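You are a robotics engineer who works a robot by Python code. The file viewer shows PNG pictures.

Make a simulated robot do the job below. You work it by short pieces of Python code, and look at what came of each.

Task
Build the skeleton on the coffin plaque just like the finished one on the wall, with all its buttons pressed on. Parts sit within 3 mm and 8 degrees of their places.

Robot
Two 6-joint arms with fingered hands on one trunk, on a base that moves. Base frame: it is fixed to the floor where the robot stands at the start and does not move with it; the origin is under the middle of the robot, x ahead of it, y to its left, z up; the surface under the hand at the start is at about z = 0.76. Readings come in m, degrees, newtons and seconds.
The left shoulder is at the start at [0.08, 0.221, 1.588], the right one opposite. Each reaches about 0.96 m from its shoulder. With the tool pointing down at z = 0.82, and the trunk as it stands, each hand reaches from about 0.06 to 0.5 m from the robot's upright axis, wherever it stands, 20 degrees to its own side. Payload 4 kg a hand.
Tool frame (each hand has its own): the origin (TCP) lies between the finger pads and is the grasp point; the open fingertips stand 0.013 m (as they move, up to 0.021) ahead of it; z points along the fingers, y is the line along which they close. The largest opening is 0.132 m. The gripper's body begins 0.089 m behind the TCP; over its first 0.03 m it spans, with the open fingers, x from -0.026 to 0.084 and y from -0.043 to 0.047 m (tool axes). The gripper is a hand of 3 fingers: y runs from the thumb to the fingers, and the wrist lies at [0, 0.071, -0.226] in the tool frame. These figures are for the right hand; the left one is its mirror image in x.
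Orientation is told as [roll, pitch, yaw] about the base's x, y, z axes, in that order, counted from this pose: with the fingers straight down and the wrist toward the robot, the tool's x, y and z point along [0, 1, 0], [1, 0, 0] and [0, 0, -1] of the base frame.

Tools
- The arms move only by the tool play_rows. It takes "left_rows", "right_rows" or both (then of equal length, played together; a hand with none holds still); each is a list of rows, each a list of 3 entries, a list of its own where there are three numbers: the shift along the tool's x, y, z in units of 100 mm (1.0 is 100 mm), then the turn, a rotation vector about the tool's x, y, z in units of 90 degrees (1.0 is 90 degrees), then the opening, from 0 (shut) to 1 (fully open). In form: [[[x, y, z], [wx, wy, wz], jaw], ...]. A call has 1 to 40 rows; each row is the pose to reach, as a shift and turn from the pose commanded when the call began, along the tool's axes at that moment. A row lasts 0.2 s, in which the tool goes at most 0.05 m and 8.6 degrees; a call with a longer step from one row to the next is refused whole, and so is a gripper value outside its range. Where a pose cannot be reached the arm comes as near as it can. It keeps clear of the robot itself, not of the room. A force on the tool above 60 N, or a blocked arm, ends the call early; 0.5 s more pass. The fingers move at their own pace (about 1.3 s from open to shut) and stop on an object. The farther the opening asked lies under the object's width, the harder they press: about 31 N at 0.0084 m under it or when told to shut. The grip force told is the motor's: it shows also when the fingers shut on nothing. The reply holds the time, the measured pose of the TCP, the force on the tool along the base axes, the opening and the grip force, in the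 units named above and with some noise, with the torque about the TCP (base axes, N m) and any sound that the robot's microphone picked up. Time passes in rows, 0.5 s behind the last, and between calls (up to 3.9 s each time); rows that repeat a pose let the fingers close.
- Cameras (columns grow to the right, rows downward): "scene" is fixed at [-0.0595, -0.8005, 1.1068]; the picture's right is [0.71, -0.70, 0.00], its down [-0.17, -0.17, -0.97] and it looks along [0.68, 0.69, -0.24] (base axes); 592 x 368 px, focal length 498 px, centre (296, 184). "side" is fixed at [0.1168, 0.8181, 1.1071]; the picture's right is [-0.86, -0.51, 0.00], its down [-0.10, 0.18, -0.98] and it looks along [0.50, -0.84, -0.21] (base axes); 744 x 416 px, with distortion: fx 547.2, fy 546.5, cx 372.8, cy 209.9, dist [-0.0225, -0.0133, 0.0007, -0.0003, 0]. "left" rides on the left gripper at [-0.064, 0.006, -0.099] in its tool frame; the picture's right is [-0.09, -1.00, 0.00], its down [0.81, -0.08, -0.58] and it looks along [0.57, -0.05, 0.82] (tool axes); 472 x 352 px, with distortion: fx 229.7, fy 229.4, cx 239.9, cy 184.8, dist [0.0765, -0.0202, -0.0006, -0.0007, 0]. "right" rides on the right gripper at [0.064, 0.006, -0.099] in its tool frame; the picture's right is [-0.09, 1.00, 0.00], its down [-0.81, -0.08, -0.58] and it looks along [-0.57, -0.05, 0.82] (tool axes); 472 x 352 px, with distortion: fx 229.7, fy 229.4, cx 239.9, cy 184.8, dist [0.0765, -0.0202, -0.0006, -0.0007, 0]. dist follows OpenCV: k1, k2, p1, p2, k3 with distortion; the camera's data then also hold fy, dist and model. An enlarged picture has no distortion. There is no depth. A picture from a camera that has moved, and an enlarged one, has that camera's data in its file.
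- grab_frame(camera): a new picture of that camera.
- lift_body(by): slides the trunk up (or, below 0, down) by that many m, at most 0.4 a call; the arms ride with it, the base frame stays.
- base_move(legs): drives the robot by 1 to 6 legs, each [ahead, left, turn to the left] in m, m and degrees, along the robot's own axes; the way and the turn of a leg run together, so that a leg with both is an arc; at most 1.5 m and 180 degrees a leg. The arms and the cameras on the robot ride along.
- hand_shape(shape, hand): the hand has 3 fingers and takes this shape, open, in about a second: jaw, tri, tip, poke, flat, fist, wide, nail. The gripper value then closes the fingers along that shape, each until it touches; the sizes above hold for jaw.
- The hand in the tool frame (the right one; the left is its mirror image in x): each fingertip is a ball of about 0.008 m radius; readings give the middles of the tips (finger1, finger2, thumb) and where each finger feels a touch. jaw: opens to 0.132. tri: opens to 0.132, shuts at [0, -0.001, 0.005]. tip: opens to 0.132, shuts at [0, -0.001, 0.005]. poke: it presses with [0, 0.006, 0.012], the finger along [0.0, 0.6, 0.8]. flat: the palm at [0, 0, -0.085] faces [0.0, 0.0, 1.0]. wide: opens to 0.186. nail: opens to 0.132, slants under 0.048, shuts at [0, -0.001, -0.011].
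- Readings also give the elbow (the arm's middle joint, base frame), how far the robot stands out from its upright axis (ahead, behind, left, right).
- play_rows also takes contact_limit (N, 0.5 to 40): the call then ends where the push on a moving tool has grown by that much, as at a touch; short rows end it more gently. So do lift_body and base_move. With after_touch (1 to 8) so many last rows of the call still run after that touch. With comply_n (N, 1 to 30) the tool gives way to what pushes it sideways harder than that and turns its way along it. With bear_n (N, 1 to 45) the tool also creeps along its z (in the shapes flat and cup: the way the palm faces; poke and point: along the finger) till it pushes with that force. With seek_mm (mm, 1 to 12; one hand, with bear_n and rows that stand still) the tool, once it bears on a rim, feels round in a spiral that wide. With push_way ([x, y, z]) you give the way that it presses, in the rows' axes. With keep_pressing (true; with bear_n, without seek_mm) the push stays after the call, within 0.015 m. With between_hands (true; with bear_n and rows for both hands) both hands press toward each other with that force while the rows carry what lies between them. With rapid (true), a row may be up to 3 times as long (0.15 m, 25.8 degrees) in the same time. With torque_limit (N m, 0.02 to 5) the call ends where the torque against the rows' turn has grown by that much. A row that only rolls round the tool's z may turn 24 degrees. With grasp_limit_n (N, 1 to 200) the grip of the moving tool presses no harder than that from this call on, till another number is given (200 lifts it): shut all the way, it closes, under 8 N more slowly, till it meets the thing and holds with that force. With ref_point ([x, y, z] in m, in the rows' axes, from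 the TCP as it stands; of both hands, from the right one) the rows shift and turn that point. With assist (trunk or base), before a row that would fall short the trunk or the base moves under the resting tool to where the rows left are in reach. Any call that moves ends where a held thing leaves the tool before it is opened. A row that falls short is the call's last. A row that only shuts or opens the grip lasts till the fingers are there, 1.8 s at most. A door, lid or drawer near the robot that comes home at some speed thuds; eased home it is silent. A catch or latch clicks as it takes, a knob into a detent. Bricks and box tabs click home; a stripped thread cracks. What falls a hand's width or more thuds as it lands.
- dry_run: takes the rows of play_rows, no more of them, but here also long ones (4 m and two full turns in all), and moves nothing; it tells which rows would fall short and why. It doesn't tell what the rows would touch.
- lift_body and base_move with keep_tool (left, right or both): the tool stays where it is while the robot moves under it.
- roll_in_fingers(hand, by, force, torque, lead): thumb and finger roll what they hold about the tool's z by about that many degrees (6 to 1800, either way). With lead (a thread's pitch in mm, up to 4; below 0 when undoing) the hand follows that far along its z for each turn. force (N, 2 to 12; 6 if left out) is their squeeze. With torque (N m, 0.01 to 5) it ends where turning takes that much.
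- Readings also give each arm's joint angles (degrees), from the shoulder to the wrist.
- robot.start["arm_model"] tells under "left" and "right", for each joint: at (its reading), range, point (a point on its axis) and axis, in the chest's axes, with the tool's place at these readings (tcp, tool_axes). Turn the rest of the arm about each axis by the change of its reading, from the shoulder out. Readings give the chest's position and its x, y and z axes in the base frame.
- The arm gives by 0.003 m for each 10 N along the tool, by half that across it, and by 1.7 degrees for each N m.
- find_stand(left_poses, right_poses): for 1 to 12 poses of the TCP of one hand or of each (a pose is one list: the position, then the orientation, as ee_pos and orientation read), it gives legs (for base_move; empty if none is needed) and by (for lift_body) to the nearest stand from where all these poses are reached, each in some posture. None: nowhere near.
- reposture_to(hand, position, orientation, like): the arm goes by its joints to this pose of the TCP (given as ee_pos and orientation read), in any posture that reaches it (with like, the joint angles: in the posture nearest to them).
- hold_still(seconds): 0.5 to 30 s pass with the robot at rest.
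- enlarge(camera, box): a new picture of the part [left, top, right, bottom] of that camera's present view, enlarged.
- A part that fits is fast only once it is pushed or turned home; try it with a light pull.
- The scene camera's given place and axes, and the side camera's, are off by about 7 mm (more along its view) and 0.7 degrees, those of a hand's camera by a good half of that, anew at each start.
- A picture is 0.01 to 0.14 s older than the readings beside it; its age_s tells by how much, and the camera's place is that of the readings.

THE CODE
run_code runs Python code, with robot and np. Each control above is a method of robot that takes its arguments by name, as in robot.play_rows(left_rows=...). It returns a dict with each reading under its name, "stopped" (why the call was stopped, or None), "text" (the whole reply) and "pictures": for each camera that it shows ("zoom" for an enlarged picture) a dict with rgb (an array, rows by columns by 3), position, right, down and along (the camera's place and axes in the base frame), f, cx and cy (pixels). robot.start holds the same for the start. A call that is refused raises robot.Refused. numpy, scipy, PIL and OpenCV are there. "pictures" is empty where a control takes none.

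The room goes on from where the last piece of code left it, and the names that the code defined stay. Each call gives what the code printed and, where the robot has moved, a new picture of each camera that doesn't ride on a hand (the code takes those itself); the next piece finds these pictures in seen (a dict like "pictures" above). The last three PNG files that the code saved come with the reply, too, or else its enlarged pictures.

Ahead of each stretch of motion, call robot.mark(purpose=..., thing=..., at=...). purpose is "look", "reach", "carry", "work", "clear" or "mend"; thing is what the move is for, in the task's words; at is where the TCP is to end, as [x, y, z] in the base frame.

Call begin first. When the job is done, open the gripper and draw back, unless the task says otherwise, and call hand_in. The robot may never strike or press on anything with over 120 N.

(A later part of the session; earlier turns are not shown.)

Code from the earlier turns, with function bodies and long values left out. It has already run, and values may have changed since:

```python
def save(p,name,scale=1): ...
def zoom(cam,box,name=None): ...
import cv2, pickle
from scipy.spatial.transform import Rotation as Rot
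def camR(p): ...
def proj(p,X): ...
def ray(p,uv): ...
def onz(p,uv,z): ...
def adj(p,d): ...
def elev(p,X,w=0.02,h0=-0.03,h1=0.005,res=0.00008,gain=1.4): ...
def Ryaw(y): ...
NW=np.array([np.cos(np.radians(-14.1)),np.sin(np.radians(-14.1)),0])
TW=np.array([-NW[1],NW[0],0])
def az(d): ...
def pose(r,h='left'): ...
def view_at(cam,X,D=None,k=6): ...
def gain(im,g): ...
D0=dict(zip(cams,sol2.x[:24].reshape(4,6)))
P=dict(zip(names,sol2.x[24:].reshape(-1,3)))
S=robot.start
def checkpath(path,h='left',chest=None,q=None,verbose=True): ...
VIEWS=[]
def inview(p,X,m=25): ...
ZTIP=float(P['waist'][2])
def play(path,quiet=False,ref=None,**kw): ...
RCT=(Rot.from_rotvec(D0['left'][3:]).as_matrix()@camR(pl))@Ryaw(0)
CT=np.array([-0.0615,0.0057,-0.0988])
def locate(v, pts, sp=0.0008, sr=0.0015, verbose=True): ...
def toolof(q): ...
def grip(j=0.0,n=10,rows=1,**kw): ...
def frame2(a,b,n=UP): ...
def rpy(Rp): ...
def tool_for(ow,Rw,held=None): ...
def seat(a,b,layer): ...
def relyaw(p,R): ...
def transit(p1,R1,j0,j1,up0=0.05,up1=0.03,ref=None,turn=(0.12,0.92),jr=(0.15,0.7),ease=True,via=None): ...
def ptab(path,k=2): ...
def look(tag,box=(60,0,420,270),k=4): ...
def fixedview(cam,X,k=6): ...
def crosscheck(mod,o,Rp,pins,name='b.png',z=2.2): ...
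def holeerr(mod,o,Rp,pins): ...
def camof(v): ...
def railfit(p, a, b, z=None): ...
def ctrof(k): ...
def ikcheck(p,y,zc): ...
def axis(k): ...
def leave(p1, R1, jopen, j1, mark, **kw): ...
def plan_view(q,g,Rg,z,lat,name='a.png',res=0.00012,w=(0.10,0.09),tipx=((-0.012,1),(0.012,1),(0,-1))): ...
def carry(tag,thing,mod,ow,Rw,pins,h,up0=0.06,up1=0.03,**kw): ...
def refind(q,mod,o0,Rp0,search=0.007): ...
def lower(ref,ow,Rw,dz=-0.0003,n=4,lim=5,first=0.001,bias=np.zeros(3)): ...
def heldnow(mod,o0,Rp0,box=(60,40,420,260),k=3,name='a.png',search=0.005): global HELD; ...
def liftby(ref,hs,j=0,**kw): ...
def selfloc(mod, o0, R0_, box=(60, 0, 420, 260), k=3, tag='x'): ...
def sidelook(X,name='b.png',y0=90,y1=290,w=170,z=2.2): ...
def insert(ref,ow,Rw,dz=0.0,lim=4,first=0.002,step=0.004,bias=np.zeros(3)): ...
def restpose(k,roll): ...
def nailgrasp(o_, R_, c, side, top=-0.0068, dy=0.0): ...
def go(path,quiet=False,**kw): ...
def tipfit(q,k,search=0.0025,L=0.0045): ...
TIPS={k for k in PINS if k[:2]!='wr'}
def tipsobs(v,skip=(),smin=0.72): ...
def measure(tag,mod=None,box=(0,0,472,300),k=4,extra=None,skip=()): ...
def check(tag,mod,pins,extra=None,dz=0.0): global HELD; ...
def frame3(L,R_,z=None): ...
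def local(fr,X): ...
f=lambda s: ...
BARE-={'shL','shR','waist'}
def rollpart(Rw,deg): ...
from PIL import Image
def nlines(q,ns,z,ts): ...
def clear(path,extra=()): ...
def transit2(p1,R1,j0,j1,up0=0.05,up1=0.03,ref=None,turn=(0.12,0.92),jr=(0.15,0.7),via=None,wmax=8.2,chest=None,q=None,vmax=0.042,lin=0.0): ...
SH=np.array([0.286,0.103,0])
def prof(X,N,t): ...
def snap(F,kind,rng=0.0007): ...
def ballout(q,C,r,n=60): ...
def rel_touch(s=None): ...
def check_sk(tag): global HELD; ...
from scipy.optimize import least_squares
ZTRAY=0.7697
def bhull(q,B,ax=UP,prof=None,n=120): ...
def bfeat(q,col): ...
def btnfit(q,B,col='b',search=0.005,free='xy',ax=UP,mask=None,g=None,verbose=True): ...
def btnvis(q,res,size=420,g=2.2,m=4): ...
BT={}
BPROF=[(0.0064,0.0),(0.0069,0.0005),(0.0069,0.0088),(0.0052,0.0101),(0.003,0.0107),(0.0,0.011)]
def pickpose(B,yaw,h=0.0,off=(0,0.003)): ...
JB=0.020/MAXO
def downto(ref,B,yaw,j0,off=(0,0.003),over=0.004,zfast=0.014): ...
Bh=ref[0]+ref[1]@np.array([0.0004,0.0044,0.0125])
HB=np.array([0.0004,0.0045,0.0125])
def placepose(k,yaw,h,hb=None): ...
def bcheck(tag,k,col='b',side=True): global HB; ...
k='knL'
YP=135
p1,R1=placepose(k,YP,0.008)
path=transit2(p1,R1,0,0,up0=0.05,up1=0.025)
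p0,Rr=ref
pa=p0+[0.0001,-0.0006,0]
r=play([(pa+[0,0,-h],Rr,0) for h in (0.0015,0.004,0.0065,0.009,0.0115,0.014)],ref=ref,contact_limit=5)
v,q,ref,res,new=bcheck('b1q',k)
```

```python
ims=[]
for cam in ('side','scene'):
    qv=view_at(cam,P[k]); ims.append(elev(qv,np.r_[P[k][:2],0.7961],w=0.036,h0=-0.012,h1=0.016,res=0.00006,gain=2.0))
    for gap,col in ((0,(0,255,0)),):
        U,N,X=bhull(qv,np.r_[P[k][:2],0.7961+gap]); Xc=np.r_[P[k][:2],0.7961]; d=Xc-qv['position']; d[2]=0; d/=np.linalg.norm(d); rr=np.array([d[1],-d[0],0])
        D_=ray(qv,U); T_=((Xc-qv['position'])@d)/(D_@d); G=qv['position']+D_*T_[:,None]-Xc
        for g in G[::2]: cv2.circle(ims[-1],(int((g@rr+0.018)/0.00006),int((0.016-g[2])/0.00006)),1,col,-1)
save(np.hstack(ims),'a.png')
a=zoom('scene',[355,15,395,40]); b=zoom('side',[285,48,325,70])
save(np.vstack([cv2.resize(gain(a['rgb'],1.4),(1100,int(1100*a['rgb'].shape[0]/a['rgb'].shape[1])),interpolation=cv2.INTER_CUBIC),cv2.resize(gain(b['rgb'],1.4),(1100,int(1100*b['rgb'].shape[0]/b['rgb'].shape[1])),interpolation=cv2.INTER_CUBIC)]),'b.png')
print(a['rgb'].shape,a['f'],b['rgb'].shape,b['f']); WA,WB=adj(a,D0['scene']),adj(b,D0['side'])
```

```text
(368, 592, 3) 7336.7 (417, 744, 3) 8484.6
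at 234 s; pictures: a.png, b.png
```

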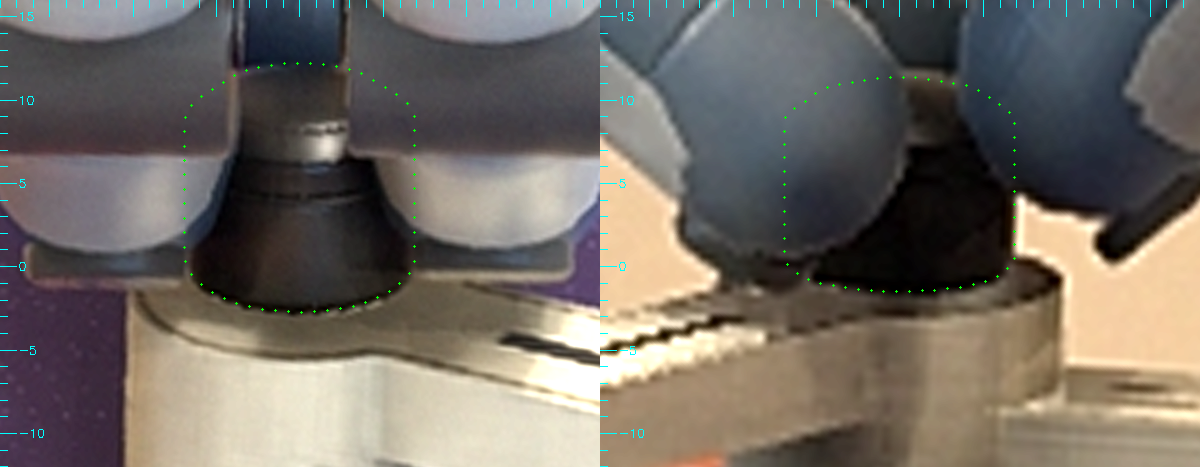

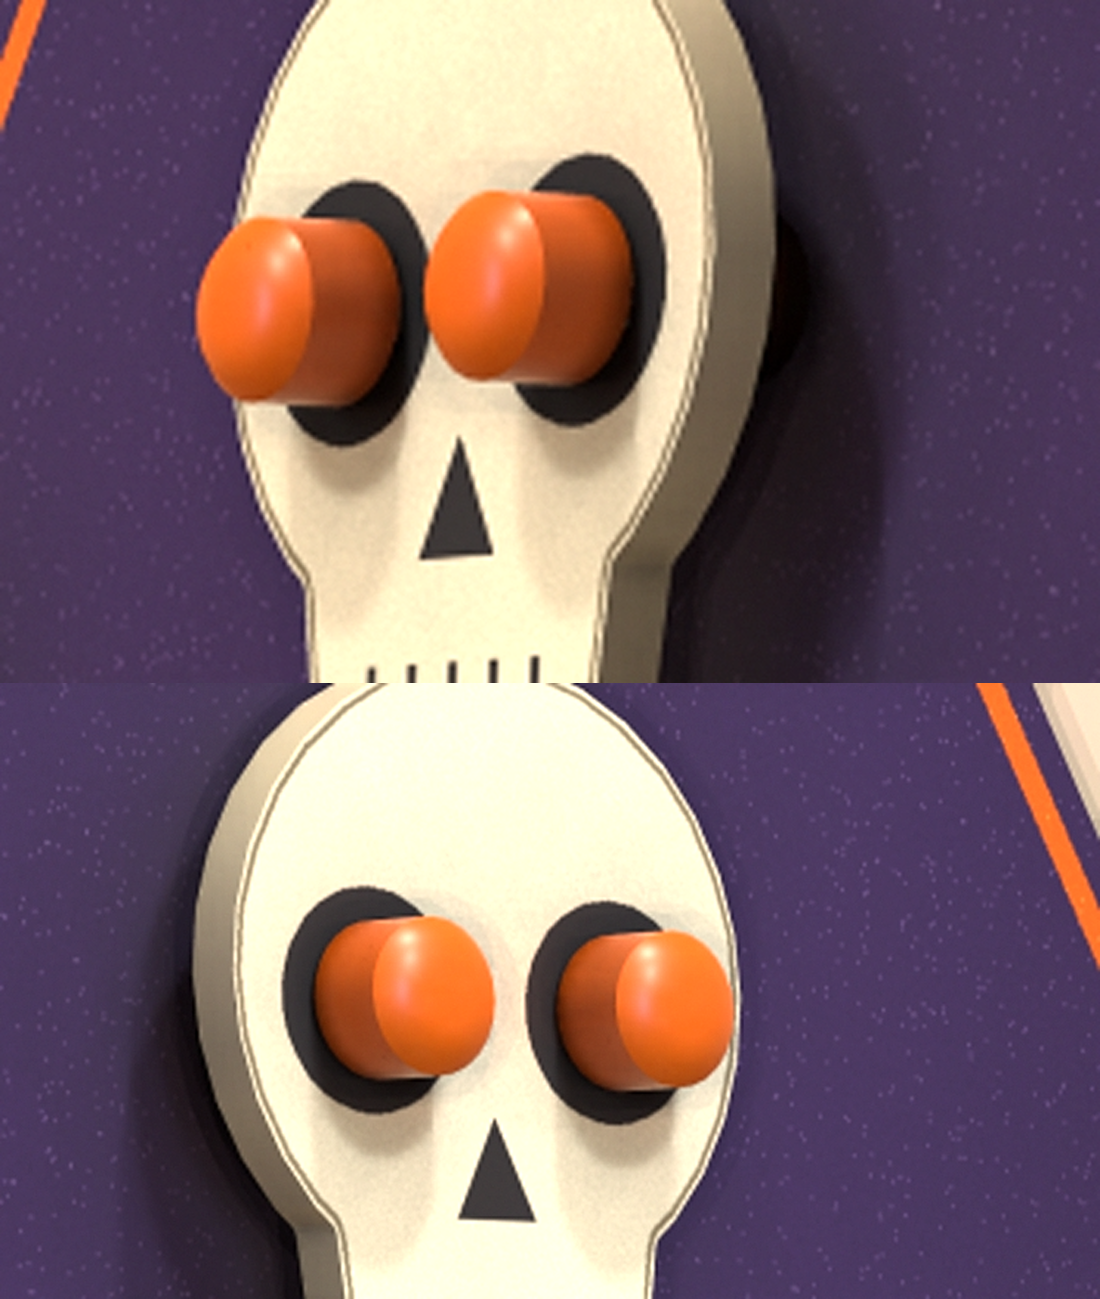

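```python
print(r['text'][:0], [kk for kk in r.keys() if 'hear' in kk], r.get('heard'))
robot.mark(purpose='work',thing='black button on the knee pin (light pull)',at=(ref[0]+[0,0,0.002]).tolist())
r=liftby(ref,[0.0015,0.003],contact_limit=3.5); rel_touch()
def seatview(k,name='b.png',gaps=(0,),gain_=2.0):
    ims=[]; Xc=np.r_[P[k][:2],0.7961]
    for cam in ('side','scene'):
        qv=view_at(cam,P[k]); ims.append(elev(qv,Xc,w=0.036,h0=-0.012,h1=0.020,res=0.00007,gain=gain_))
        for gap in gaps:
            U,N,X=bhull(qv,Xc+[0,0,gap]); d=Xc-qv['position']; d[2]=0; d/=np.linalg.norm(d); rr=np.array([d[1],-d[0],0])
            D_=ray(qv,U); T_=((Xc-qv['position'])@d)/(D_@d); G=qv['position']+D_*T_[:,None]-Xc
            for g in G[::2]: cv2.circle(ims[-1],(int((g@rr+0.018)/0.00007),int((0.020-g[2])/0.00007)),1,(0,255,0),-1)
    im=np.hstack(ims)
    if name: save(im,name)
    return im
seatview(k)
```

```text
['heard'] snap
t 234.6 stop None pos [0.6478, 0.3186, 0.8138] rpy [0.1, -0.1, 135.0] F [0.5, 1.5, 1.0] T [0.01, 0.0, 0.02] open 0.0036 grip 4.9
  tips [[-0.0119, 0.0094, 0.0046], [0.0116, 0.0086, 0.004], [-0.0001, -0.0061, 0.003]] q [68.8, 5.0, 0.0, 102.9, 40.6, -100.7, 105.1] chest [0.1127, -0.0512, 1.3411]
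  | left_touch: [[-0.0071, 0.0066, 0.0094], [0.0061, 0.0066, 0.0086], [0.0005, -0.0011, 0.0082]] | left joints allow a turn about the tool's z of: [20.0, -70.0] | stops so far: 1
ahead [2.8 2.  5. ] below [4.8 4.6 5.2]
at 235 s; pictures: scene, side, b.png
```

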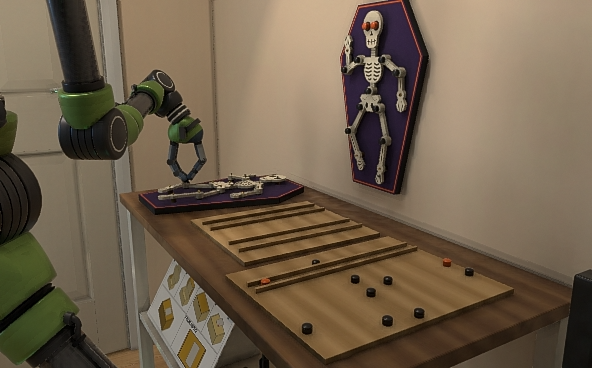

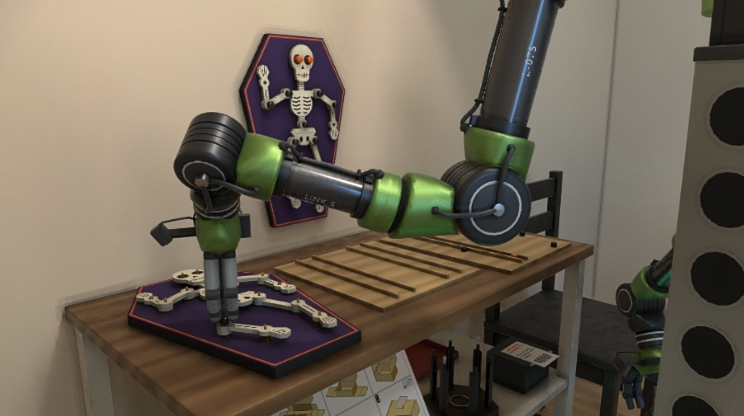

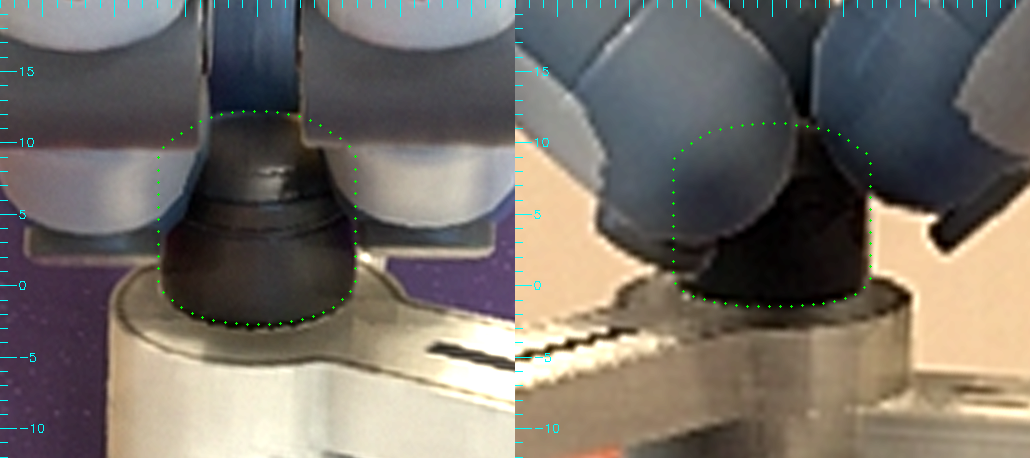

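```python
TIPS.discard('knL'); SEATED={'knL':'b'}
FM=np.zeros((352,472),np.uint8)
cv2.fillPoly(FM,[np.array([(0,352),(70,195),(70,178),(125,160),(158,132),(232,127),(240,150),(236,192),(198,212),(152,258),(148,352)]),np.array([(238,158),(260,152),(345,205),(375,205),(402,232),(436,352),(327,352),(327,265),(240,180)])],1)
FM=cv2.dilate(FM,np.ones((13,13),np.uint8))
def tooluv(X,p,R):
    c=RCT@(R.T@(X-p)-CT); return np.array([229.7*c[0]/c[2]+239.9,229.4*c[1]/c[2]+184.8]),c[2]
def visible(X,p,R):
    (u,v_),d=tooluv(X,p,R); return d>0 and 14<u<458 and 14<v_<338 and not FM[int(v_),int(u)]
HB=np.array([-0.0002,0.0046,0.014])
left=set(TIPS)
for k in ('elL','shL','shR','elR','waist','hipL','hipR','knR','eyeL','eyeR'):
    left.discard(k); a=az(P[k]-SH); out=[]
    for rel in (95,105,115,125,135,145):
        p,R=placepose(k,a+rel,0.008); out.append((round(a+rel),len([t for t in left if visible(P[t],p,R)])))
    print(k,out)
print(tooluv(P['hipL'],*ref), np.array([775,383])/0.55/4*1888/1852)
Image.new('RGB',(8,8)).save('z.png')
```

```text
elL [(117, 6), (127, 6), (137, 6), (147, 5), (157, 3), (167, 3)]
shL [(112, 6), (122, 6), (132, 5), (142, 4), (152, 3), (162, 5)]
shR [(103, 0), (113, 2), (123, 2), (133, 3), (143, 4), (153, 3)]
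elR [(99, 1), (109, 1), (119, 3), (129, 3), (139, 1), (149, 1)]
waist [(111, 3), (121, 1), (131, 1), (141, 0), (151, 2), (161, 2)]
hipL [(117, 2), (127, 2), (137, 1), (147, 3), (157, 2), (167, 3)]
hipR [(110, 1), (120, 1), (130, 0), (140, 0), (150, 1), (160, 1)]
knR [(112, 1), (122, 1), (132, 1), (142, 0), (152, 0), (162, 1)]
eyeL [(106, 0), (116, 0), (126, 0), (136, 0), (146, 0), (156, 0)]
eyeR [(103, 0), (113, 0), (123, 0), (133, 0), (143, 0), (153, 0)]
(array([358.0465, 180.6696]), np.float64(0.12883041969170816)) [359.1204 177.475 ]
at 235 s; pictures: z.png
```

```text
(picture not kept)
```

```python
ZPL=0.7783; MRES=0.0002
MC=np.array([0.715,0.232,ZPL]); MU=NW.copy(); MV=TW.copy()
ma=np.arange(-0.215,0.215,MRES); mb=np.arange(-0.15,0.15,MRES)
def grid(z=ZPL): return np.array([MC[0],MC[1],z])+ma[:,None,None]*MU+mb[None,:,None]*MV
MG=grid()
def speck(q,G=None):
    G=MG if G is None else G; c=(G-q['position'])@camR(q).T; uv=np.stack([q['f']*c[...,0]/c[...,2]+q['cx'],q['f']*c[...,1]/c[...,2]+q['cy']],-1).astype(np.float32); uv[c[...,2]<0.02]=-10
    im=cv2.remap(cv2.GaussianBlur(q['rgb'],(0,0),0.5),uv[...,0],uv[...,1],cv2.INTER_LINEAR).astype(np.float32); s=cv2.GaussianBlur(im,(0,0),2)
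    pur=(s[...,2]>1.35*s[...,1])&(s[...,0]>1.12*s[...,1])&(s[...,2]>s[...,0]*1.05)&(s[...,2]>30)
    d=G-q['position']; dist=np.linalg.norm(d,axis=-1); qual=(q['f']*dist/c[...,2]**2/1000)*(-d[...,2]/dist)   # px per mm, foreshortened
    m=cv2.erode((pur&(qual>2.2)).astype(np.uint8),np.ones((13,13),np.uint8)).astype(np.float32)
    g=np.log(im[...,1]+6); hp=cv2.GaussianBlur(g,(0,0),0.9)-cv2.GaussianBlur(g,(0,0),3.5)
    return np.clip(hp,-0.02,0.2)*m,m,qual.astype(np.float32)
def qof(v): return dict(v['q'],rgb=v['rgb'])
print([(v['tag'],v['rgb'].shape[:2]) for v in VIEWS if 'q' in v][-40:])
def match(h,m,H,M,size=110,srch=18,step=90,thr=0.45):
    out=[]; ii=cv2.integral(m*M)
    for i in range(srch,h.shape[0]-size-srch,step):
        for j in range(srch,h.shape[1]-size-srch,step):
            if (ii[i+size,j+size]-ii[i,j+size]-ii[i+size,j]+ii[i,j])<0.55*size*size: continue
            r=cv2.matchTemplate(H[i-srch:i+size+srch,j-srch:j+size+srch],h[i:i+size,j:j+size],cv2.TM_CCOEFF_NORMED); a,b=np.unravel_index(r.argmax(),r.shape)
            if r[a,b]<thr or a in(0,2*srch) or b in(0,2*srch): continue
            da=0.5*(r[a-1,b]-r[a+1,b])/(r[a-1,b]-2*r[a,b]+r[a+1,b]); db=0.5*(r[a,b-1]-r[a,b+1])/(r[a,b-1]-2*r[a,b]+r[a,b+1])
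            w=(m*M)[i:i+size,j:j+size]; ci=i+(w.sum(1)@np.arange(size))/w.sum(); cj=j+(w.sum(0)@np.arange(size))/w.sum()
            out.append((ci,cj,a-srch+da,b-srch+db,r[a,b]))
    return np.array(out)
vs={v['tag']:v for v in VIEWS if 'q' in v}
A=speck(qof(vs['b1p'])); B_=speck(qof(vs['pv1'])); C_=speck(qof(vs['sk4']))
for nm,(x,y) in (('b1p-pv1',(A,B_)),('sk4-pv1',(C_,B_))):
    mm=match(x[0],x[1],y[0],y[1]); print(nm,len(mm)); 
    if len(mm): print(np.round(mm*[0.2,0.2,0.2,0.2,1],2)[:14])
save(np.clip(np.stack([A[0]*900+A[1]*40,B_[0]*900+B_[1]*40,C_[0]*900+C_[1]*40],-1),0,255)[::-1,::-1],'a.png',0.6)
```

```text
[('shL_hover', (1190, 1850)), ('shL_seat', (1190, 1850)), ('rb_hover', (1190, 1850)), ('rb_seat', (1190, 1850)), ('uaR_hover', (1190, 1850)), ('uaR_seat', (1190, 1850)), ('uaL_hover', (1190, 1850)), ('uaL_seat', (1190, 1850)), ('pv1', (1190, 1850)), ('pv2', (1190, 1850)), ('pv3', (1190, 1850)), ('sk4', (1395, 1854)), ('sk5', (1395, 1854)), ('b1p', (1395, 1854)), ('b1q', (1395, 1854))]
b1p-pv1 12
[[ 70.22 122.24   0.35   0.17   0.65]
 [ 86.5  122.5    0.24   0.17   0.87]
 [ 86.5  140.5    0.23   0.12   0.86]
 [ 87.38 157.87   0.22   0.07   0.86]
 [103.59 123.87   0.15   0.18   0.82]
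 [104.5  140.5    0.14   0.14   0.88]
 [104.5  158.5    0.14   0.1    0.86]
 [119.73 139.91   0.08   0.15   0.77]
 [213.03 190.43  -0.23   0.2    0.63]
 [230.03 180.69  -0.23   0.24   0.7 ]
 [230.76 191.13  -0.25   0.23   0.74]
 [247.43 191.68  -0.26   0.25   0.63]]
sk4-pv1 3
[[213.54 190.68   1.15  -0.24   0.58]
 [230.76 191.13   1.05  -0.22   0.69]
 [357.24  85.93   1.1   -0.31   0.75]]
at 235 s; pictures: a.png
```

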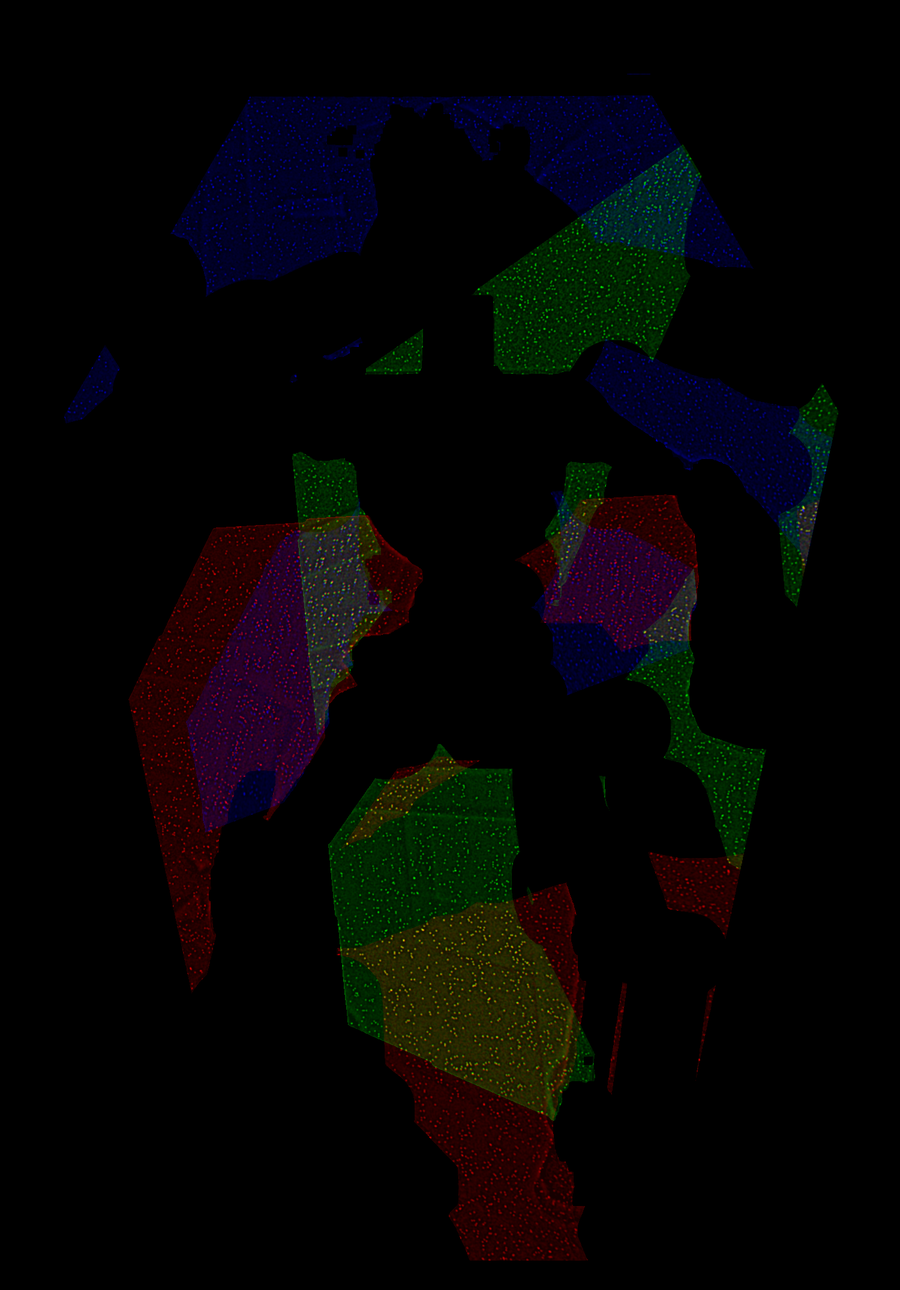

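```python
import time,io,contextlib
t0=time.time()
ALLT=['knR','anR','eyeR','anL','shR','eyeL','elL','hipL','elR','hipR','knL','waist','shL']
use=[v for v in VIEWS if 'q' in v and v['rgb'].shape[1]>1500 and v['q']['position']@TW>0.2]
print(len(use),[v['tag'] for v in use])
SP=[speck(qof(v)) for v in use]; SP=[(h.astype(np.float32),m,ql) for h,m,ql in SP]; print(time.time()-t0)
TO=[]
for v in use:
    q=qof(v); o_=[]
    for k in ALLT:
        if v['tag']=='b1q' and k=='knL': continue
        if inview(q,P[k],40) and np.linalg.norm(P[k]-q['position'])<0.22:
            c=tipfit(q,k,search=0.0015)
            if c['s']>0.75: o_.append((k,c['uv']))
    TO.append(o_)
print([len(o_) for o_ in TO],time.time()-t0)
gpt=lambda ci,cj:MC+(ma[0]+ci*MRES)[:,None]*MU+(mb[0]+cj*MRES)[:,None]*MV
PM=[]
for a in range(len(use)):
    for b in range(a+1,len(use)):
        mm=match(SP[a][0],SP[a][1],SP[b][0],SP[b][1],srch=12,step=120,thr=0.55)
        if len(mm)>=2: PM.append((a,b,proj(use[a]['q'],gpt(mm[:,0],mm[:,1])),proj(use[b]['q'],gpt(mm[:,0]+mm[:,2],mm[:,1]+mm[:,3]))))
print(len(PM),sum(len(x[2]) for x in PM),time.time()-t0)
Image.new('RGB',(8,8)).save('z.png')
```

```text
15 ['shL_hover', 'shL_seat', 'rb_hover', 'rb_seat', 'uaR_hover', 'uaR_seat', 'uaL_hover', 'uaL_seat', 'pv1', 'pv2', 'pv3', 'sk4', 'sk5', 'b1p', 'b1q']
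10.018723726272583
[2, 2, 2, 3, 1, 2, 4, 3, 2, 2, 3, 4, 6, 3, 3] 13.253883600234985
83 592 18.034257173538208
at 235 s; pictures: z.png
```

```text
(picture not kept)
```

```python
more=[v for v in VIEWS if 'q' not in v and v.get('cam')=='left' and v['position']@TW>0.2 and v['rgb'].shape[1]>1000]
print([(v['tag'],v['rgb'].shape[:2]) for v in more])
for v in more:
    q=adj(v,D0['left']); o_=[]
    for k in ALLT:
        if inview(q,P[k],40) and np.linalg.norm(P[k]-q['position'])<0.22:
            c=tipfit(q,k,search=0.003)
            if c['s']>0.75: o_.append((k,c['uv']))
    if len(o_)>=2:
        q=locate(v,[(np.r_[P[k][:2],ZTIP-0.0016],uv) for k,uv in o_],verbose=False); v['q']={a:b for a,b in q.items() if a!='rgb'}; use.append(v); TO.append(o_); SP.append(speck(q))
        b=len(use)-1
        for a in range(b):
            mm=match(SP[a][0],SP[a][1],SP[b][0],SP[b][1],srch=12,step=120,thr=0.55)
            if len(mm)>=2: PM.append((a,b,proj(use[a]['q'],gpt(mm[:,0],mm[:,1])),proj(use[b]['q'],gpt(mm[:,0]+mm[:,2],mm[:,1]+mm[:,3]))))
print(len(use),[len(o_) for o_ in TO],len(PM),sum(len(x[2]) for x in PM))
M0=[{a:b for a,b in v.items() if a in('position','right','down','along','f','cx','cy')} for v in use]; NV=len(use)
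def resid(x,parts=False):
    E=x[:6*NV].reshape(NV,6); qs=[adj(m,D0['left']+e) for m,e in zip(M0,E)]; dP=x[6*NV+2:].reshape(-1,2); zp=ZPL+x[6*NV]; zt=ZTIP-0.0016+x[6*NV+1]
    r1=np.concatenate([(onz(qs[a],ua,zp)-onz(qs[b],ub,zp))[:,:2].ravel() for a,b,ua,ub in PM])/0.00004
    r2=np.concatenate([(proj(qs[i],np.r_[P[k][:2]+dP[ALLT.index(k)],zt])-uv)/(0.6*qs[i]['f']/930) for i,o_ in enumerate(TO) for k,uv in o_])
    r3=np.r_[E[:,:3].ravel()/0.001,E[:,3:].ravel()/0.002,dP.ravel()/0.0002,x[6*NV]/0.001,x[6*NV+1]/0.0002]
    return (r1,r2,r3) if parts else np.r_[r1,r2,r3]
x0=np.zeros(6*NV+2+2*len(ALLT)); t0=time.time()
s=least_squares(resid,x0,loss='soft_l1',f_scale=1.5,x_scale=0.001,max_nfev=25); r1,r2,r3=resid(s.x,True); print(time.time()-t0)
print('speckle med mm',np.median(np.abs(r1))*0.04,'tips med px',np.median(np.abs(r2))*0.6,'dz',s.x[6*NV:6*NV+2]*1000)
print({k:np.round(d*1000,2).tolist() for k,d in zip(ALLT,s.x[6*NV+2:].reshape(-1,2))})
E=s.x[:6*NV].reshape(NV,6); print(np.round(np.c_[E[:,:3]*1000,np.degrees(E[:,3:])],2)); BA=s.x.copy()
Image.new('RGB',(8,8)).save('z.png')
```

```text
[('v0', (1359, 1901)), ('v1', (1190, 1496)), ('faR_hover', (1190, 1850)), ('faR_low', (1190, 1850)), ('faR_seat', (1190, 1850)), ('faL_low', (1190, 1850)), ('faL_seat', (1190, 1850)), ('thA_pick3', (891, 1391)), ('x', (771, 1072)), ('thR_hover', (1190, 1850)), ('thR_seat', (1190, 1850)), ('shR_hover', (1190, 1850)), ('shR_seat', (1190, 1850)), ('thL_hover', (1190, 1850)), ('thL_seat', (1190, 1850)), ('uaA_high', (771, 1072)), ('uaA_pick', (771, 1072))]
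26 [2, 2, 2, 3, 1, 2, 4, 3, 2, 2, 3, 4, 6, 3, 3, 4, 4, 4, 2, 3, 2, 2, 4, 5, 2, 3] 244 1750
175.79058027267456
speckle med mm 0.007404501194990808 tips med px 0.25196995304997916 dz [ 0.4953 -0.0203]
{'knR': [-0.02, -0.04], 'anR': [-0.18, -0.04], 'eyeR': [0.09, -0.03], 'anL': [0.17, 0.07], 'shR': [0.03, 0.03], 'eyeL': [0.11, 0.12], 'elL': [-0.22, 0.1], 'hipL': [-0.02, 0.01], 'elR': [-0.05, 0.02], 'hipR': [-0.01, 0.03], 'knL': [-0.2, -0.02], 'waist': [0.02, 0.07], 'shL': [-0.05, -0.02]}
[[ 1.23 -0.39  1.57 -0.07  0.23  0.05]
 [-0.13 -0.29 -0.75 -0.14  0.05 -0.01]
 [ 0.92 -0.07  1.18 -0.09  0.09  0.07]
 [-0.02  1.21  0.93 -0.19  0.09  0.11]
 [ 0.43  0.51 -0.37  0.08  0.06  0.07]
 [-0.08  1.48 -0.71 -0.06  0.06  0.05]
 [ 1.36  0.92 -0.32 -0.06  0.05  0.05]
 [-0.43  0.3   0.96 -0.08  0.08 -0.01]
 [ 0.99  0.47 -0.22 -0.02  0.13  0.  ]
 [ 0.63  0.53  0.24 -0.08  0.07  0.06]
 [ 0.45  0.52  1.12 -0.07  0.05 -0.02]
 [-0.15 -0.55 -0.49 -0.07  0.05  0.01]
 [ 0.33  1.34  0.37 -0.13  0.14 -0.01]
 [ 0.98 -0.66  0.61  0.02 -0.03 -0.04]
 [ 0.67 -0.51  0.27 -0.02  0.09  0.13]
 [-0.06  1.34 -0.67 -0.08  0.16  0.09]
 [-0.16  0.76  1.73 -0.06 -0.    0.07]
 [-0.2   0.46 -0.19 -0.11  0.14  0.02]
 [-0.26  0.58  0.28 -0.07  0.04  0.12]
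 [-0.59 -1.79  0.26 -0.1   0.04  0.  ]
 [-0.38 -0.95  0.18  0.02 -0.02  0.1 ]
 [ 0.01 -0.04 -0.47 -0.07  0.08  0.01]
 [ 0.68 -0.07  0.94 -0.16  0.1   0.05]
 [-0.13  1.01 -0.32 -0.11 -0.01 -0.  ]
 [ 0.29  1.07  0.86  0.03  0.08  0.08]
 [-0.06  0.47 -0.54 -0.01  0.05  0.07]]
at 235 s; pictures: z.png
```

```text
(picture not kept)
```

```python
ZPL=ZPL+BA[6*NV]; MC[2]=ZPL; MG=grid(ZPL)
for k,d in zip(ALLT,BA[6*NV+2:].reshape(-1,2)): P[k]=P[k]+np.r_[d,0]
acc=np.zeros(MG.shape[:2],np.float32); ws=acc.copy()
for v,e in zip(use,E):
    h,m,ql=speck(adj(v,D0['left']+e)); w=m*np.clip(ql,0,8)**3; acc+=h*w; ws+=w
MAP=(acc/np.maximum(ws,1e-6)).astype(np.float32); MAPM=(ws>0).astype(np.float32); del SP
save(np.clip(MAP*1200+MAPM*40,0,255)[::-1,::-1],'a.png',0.45)
def splocate(v,verbose=True):
    m={a:b for a,b in v.items() if a in('position','right','down','along','f','cx','cy')}; e=np.r_[0,0,0,np.radians([-0.07,0.07,0.04])]
    for srch in (22,5):
        q=adj(v,D0['left']+e); h,mk,_=speck(q); mm=match(h,mk,MAP,MAPM,size=100,srch=srch,step=70,thr=0.5)
        if len(mm)<3: print('speckle: too few',len(mm)); return q,len(mm)
        uv=proj(q,gpt(mm[:,0],mm[:,1])); X=gpt(mm[:,0]+mm[:,2],mm[:,1]+mm[:,3]); e0=np.r_[0,0,0,np.radians([-0.07,0.07,0.04])]
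        f=lambda e:np.r_[(onz(adj(m,D0['left']+e),uv,ZPL)-X)[:,:2].ravel()/0.00004,e[:3]/0.0012,(e-e0)[3:]/0.0015]
        s=least_squares(f,e,loss='soft_l1',x_scale=0.001); e=s.x
    if verbose: print('speckle n',len(mm),'med mm %.3f'%(np.median(np.abs(s.fun[:-6]))*0.04),'dpos',np.round(e[:3]*1000,2),'drot',np.round(np.degrees(e[3:]),2))
    return adj(v,D0['left']+e),len(mm)
t0=time.time(); v=look('t',(0,0,472,352),4); q,n=splocate(v); ref=toolof(q); print(time.time()-t0,ref[0],S['left_ee_pos'],'pin in tool',np.round(ref[1].T@(np.r_[P['knL'][:2],0.7961]-ref[0])*1000,2))
for tg in ('b1p','b1q'):
    qq,n=splocate(vs[tg]); rf=toolof(qq); print(tg,'pin in tool',np.round(rf[1].T@(np.r_[P['knL'][:2],0.7961]-rf[0])*1000,2))
```

```text
speckle n 70 med mm 0.004 dpos [ 1.49 -0.76  0.32] drot [-0.06  0.05  0.14]
20.393562078475952 [0.6486 0.3159 0.8125] [0.6478, 0.3186, 0.8138] pin in tool [-0.43  5.19 16.43]
speckle n 72 med mm 0.004 dpos [ 0.97 -0.64  0.61] drot [ 0.01 -0.03 -0.04]
b1p pin in tool [-0.19  4.48 24.83]
speckle n 70 med mm 0.004 dpos [ 0.67 -0.48  0.27] drot [-0.03  0.09  0.13]
b1q pin in tool [-0.19  5.14 13.78]
at 235 s; pictures: a.png
```

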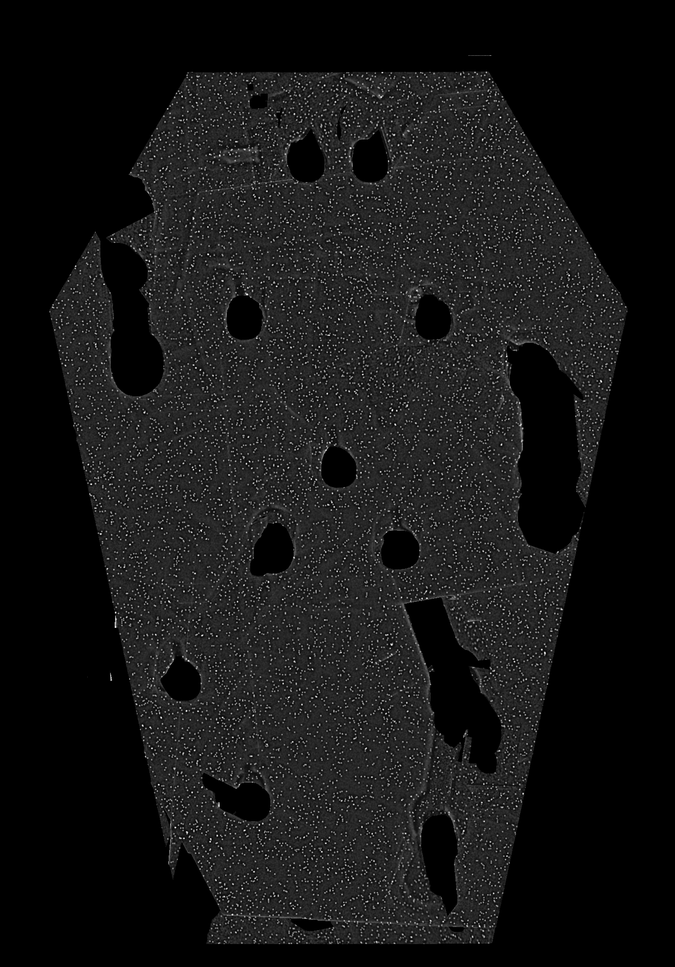

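```python
def reach(b,yaw,h=0.018,off=(0,0.003),**kw):
    p1,R1=pickpose(BT[b],yaw,h,off); p0,Rr=pose(S); st=(p0+[0,0,0.002],Rr)
    path=[(st[0],Rr,JB)]+transit2(p1,R1,JB,JB,ref=st,**dict(dict(up0=0.04,up1=0.03),**kw)); clear(path)
    robot.mark(purpose='reach',thing='orange button' if b[0]=='o' else 'black button',at=pickpose(BT[b],yaw,0.0015,off)[0].tolist())
    r=go(path,True); assert r['stopped'] is None,r['stopped']
    v=look(b+'h',(118,58,354,234),4); q=adj(v,D0['left']); ref=toolof(q); res=btnfit(q,BT[b],b[0],0.006)
    print('hover',ref[0],'button in tool',np.round(ref[1].T@(res['B']-ref[0])*1000,1)); return q,ref,res
def take(ref,B,yaw,off=(0,0.003),n=4,col='b'):
    p1,R1=pickpose(B,yaw,0,off); p1[2]=0.7833; p0,Rr=ref; h0=p0[2]-p1[2]; w=Rot.from_matrix(R1@Rr.T).as_rotvec()
    hs=[h0-0.002]+list(np.linspace(h0-0.002,0.003,max(2,int(np.ceil((h0-0.005)/0.0048))+1))[1:])+[0.0005,-0.0012,-0.003]
    r=play([(p1+[0,0,x],R1,JB) for x in hs],ref=ref,contact_limit=2.5,grasp_limit_n=n)
    r=grip(0.0,n,bear_n=2); rel_touch()
    v=look('g',(177,117,295,205),4); q=adj(v,D0['left']); ref=toolof(q); res=btnfit(q,np.r_[(ref[0]+ref[1]@HB)[:2],ZTRAY],col,0.003); print('in tool',np.round(ref[1].T@(res['B']-ref[0])*1000,2))
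    return q,ref,res
q,ref,res=reach('b3',85); im1=btnvis(q,res,500,1.8,14)
assert res['n']>45
q,ref,res=take(ref,res['B'],85); save(np.hstack([im1,btnvis(q,res,500,1.8,14)]),'a.png'); seatview('knL')
```

```text
wall gap 173 mm at row 14 low z [802, 831, 837, 839, 838, 833, 812] lean [0, 0, 0, 0, 0, 0, 0]
rows 21 ikerr 0.0000 margins [ 39.  53.  18. 123.  11.  25.] maxstep [8. 4. 6. 2. 3. 4.] end [-30.  13.  92.  24. -72. 143.]
btn [ 0.5148 -0.3529  0.7697] inl 39/120 med 0.064
hover [ 0.518  -0.3572  0.7999] button in tool [ 3.6  4.1 30.1]
Traceback (most recent call last):
  File "code133", line 17, in <module>
    assert res['n']>45
           ^^^^^^^^^^^
AssertionError
at 240 s; pictures: scene, side, 1678_zoom.png, 1679_zoom.png, 1680_zoom.png
```

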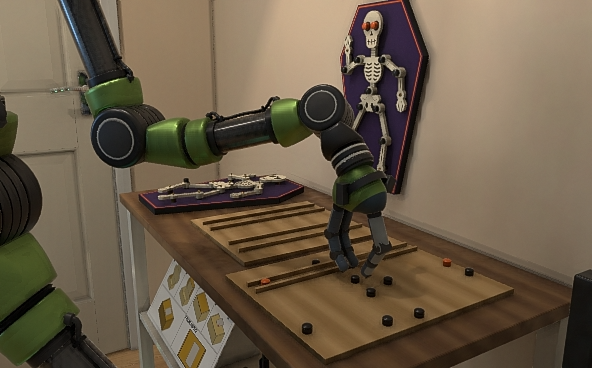

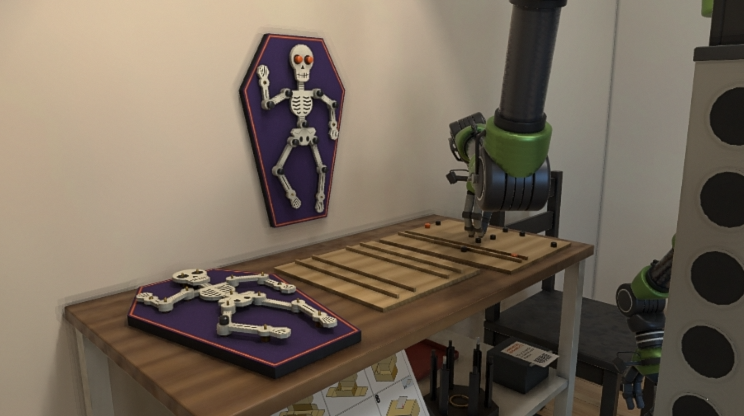

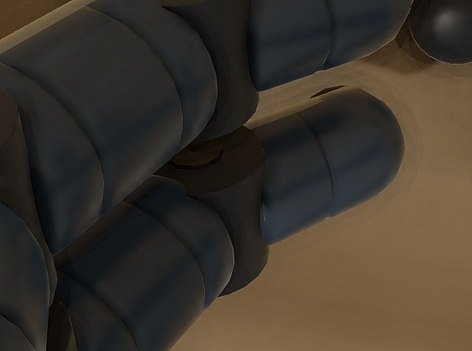

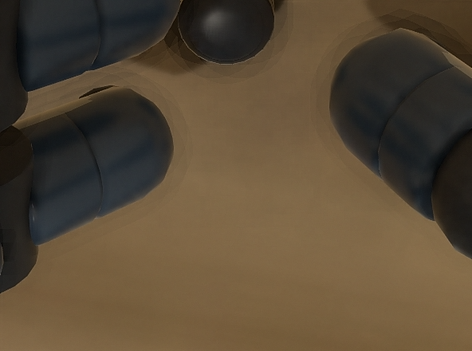

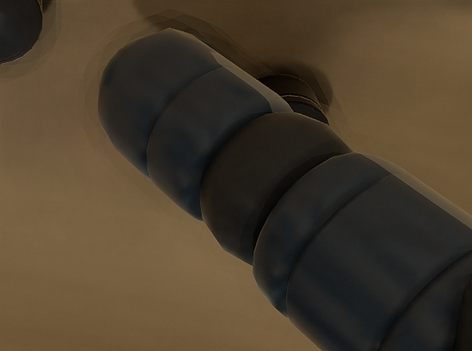

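```python
g=bfeat(q,'b'); r2=btnfit(q,res['B'],'b',0,free='xyz')
U=res['U']; c=U.mean(0).astype(int); gi=g[c[1]-110:c[1]+110,c[0]-110:c[0]+110]; gi=np.clip((gi-gi.min())/(gi.max()-gi.min())*255,0,255).astype(np.uint8)
save(np.hstack([btnvis(q,res,500,3,6),btnvis(q,r2,500,3,6),cv2.resize(np.dstack([gi]*3),(500,500))]),'a.png'); seatview('knL'); print(S['left_ee_pos'],S['left_orientation'],BT['b3'])
```

```text
btn [ 0.5182 -0.3532  0.7773] inl 52/120 med 0.018
[0.5171, -0.3562, 0.7991] [-0.2, 0.2, 85.2] [ 0.5187 -0.3526  0.7697]
at 240 s; pictures: a.png, b.png
```

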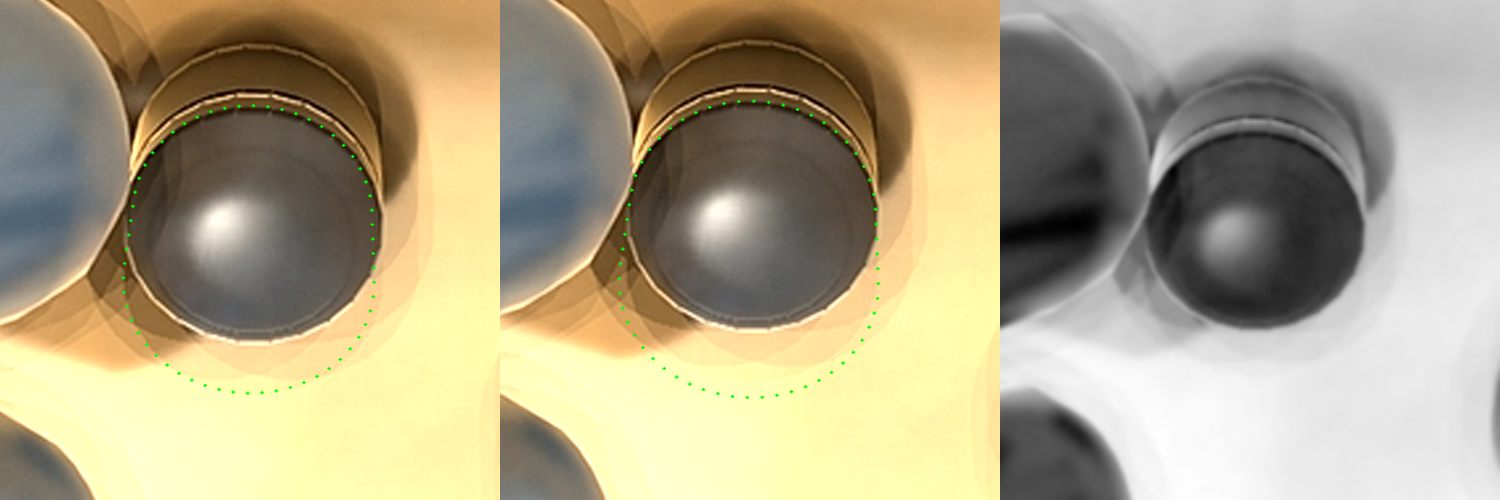

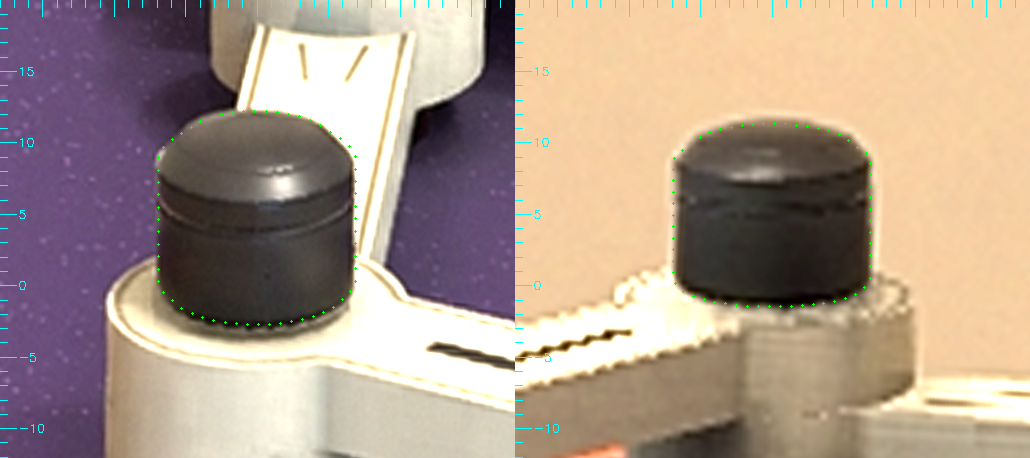

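```python
BFULL=list(BPROF); BRIM=[(0.0069,0.0088),(0.0052,0.0101),(0.0,0.011)]
_btnfit=btnfit
def btnfit(q,B,col='b',search=0.005,rim=None,**kw):
    global BPROF
    rim=(col=='b' and q.get('cam')=='left') if rim is None else rim
    BPROF=BRIM if rim else BFULL
    try: return _btnfit(q,B,col,search,**kw)
    finally: BPROF=BFULL
res=btnfit(q,BT['b3'],'b',0.006); r2=btnfit(q,res['B'],'b',0,free='xyz'); print('button in tool',np.round(ref[1].T@(res['B']-ref[0])*1000,1)); im1=btnvis(q,res,500,1.8,14)
assert res['n']>60
q,ref,res=take(ref,res['B'],85); save(np.hstack([im1,btnvis(q,res,500,1.8,14)]),'a.png'); sidelook(res['B'],'b.png',w=130,z=2.6,y0=110,y1=270)
```

```text
btn [ 0.5185 -0.3532  0.7697] inl 99/120 med 0.048
btn [ 0.5189 -0.3532  0.7707] inl 116/120 med 0.036
button in tool [-0.1  4.1 30.2]
t 241.9 stop stopped in row 7 (left hand): the force on the tool changed by as much as was asked; the commanded pose now lies on the row's line, as far along as the tool got pos [0.5168, -0.3565, 0.7831] rpy [0.4, -0.4, 85.1] F [-0.1, 1.0, 0.5] T [-0.04, -0.02, -0.03] open 0.0208 grip 0.1
  tips [[-0.0122, 0.018, 0.0046], [0.0123, 0.0178, 0.0054], [-0.0001, -0.0189, 0.0038]] q [-30.1, 11.5, 0.0, 89.7, 24.0, -69.2, 141.7] chest [0.1119, -0.0545, 1.3403]
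  | left joints allow a turn about the tool's z of: [80.0, -20.0] | stops so far: 1 | stopped in row 7 (left hand): the force on the tool changed by as much as was asked; the commanded pose now lies on the row's line, as far along as the tool got
t 243.7 stop None pos [0.5171, -0.3564, 0.783] rpy [0.4, -0.4, 85.1] F [0.6, -0.8, 1.3] T [0.03, -0.01, 0.03] open 0.0038 grip 4.0
  tips [[-0.0121, 0.0114, 0.0042], [0.0111, 0.009, 0.0046], [0.0003, -0.0101, 0.0037]] q [-30.1, 11.6, 0.0, 89.6, 24.0, -69.2, 141.6] chest [0.1117, -0.0544, 1.3404]
  | left_touch: [[-0.007, 0.0067, 0.0059], [0.0059, 0.007, 0.0061], [-0.0011, -0.0042, 0.0075]] | left joints allow a turn about the tool's z of: [80.0, -20.0] | stops so far: 1
ahead [4.7 2.  5.9] below [1.7 1.5 3.8]
btn [ 0.5178 -0.3531  0.7697] inl 64/120 med 0.041
in tool [-0.55  3.15 13.37]
at 244 s; pictures: scene, side, a.png, b.png
```

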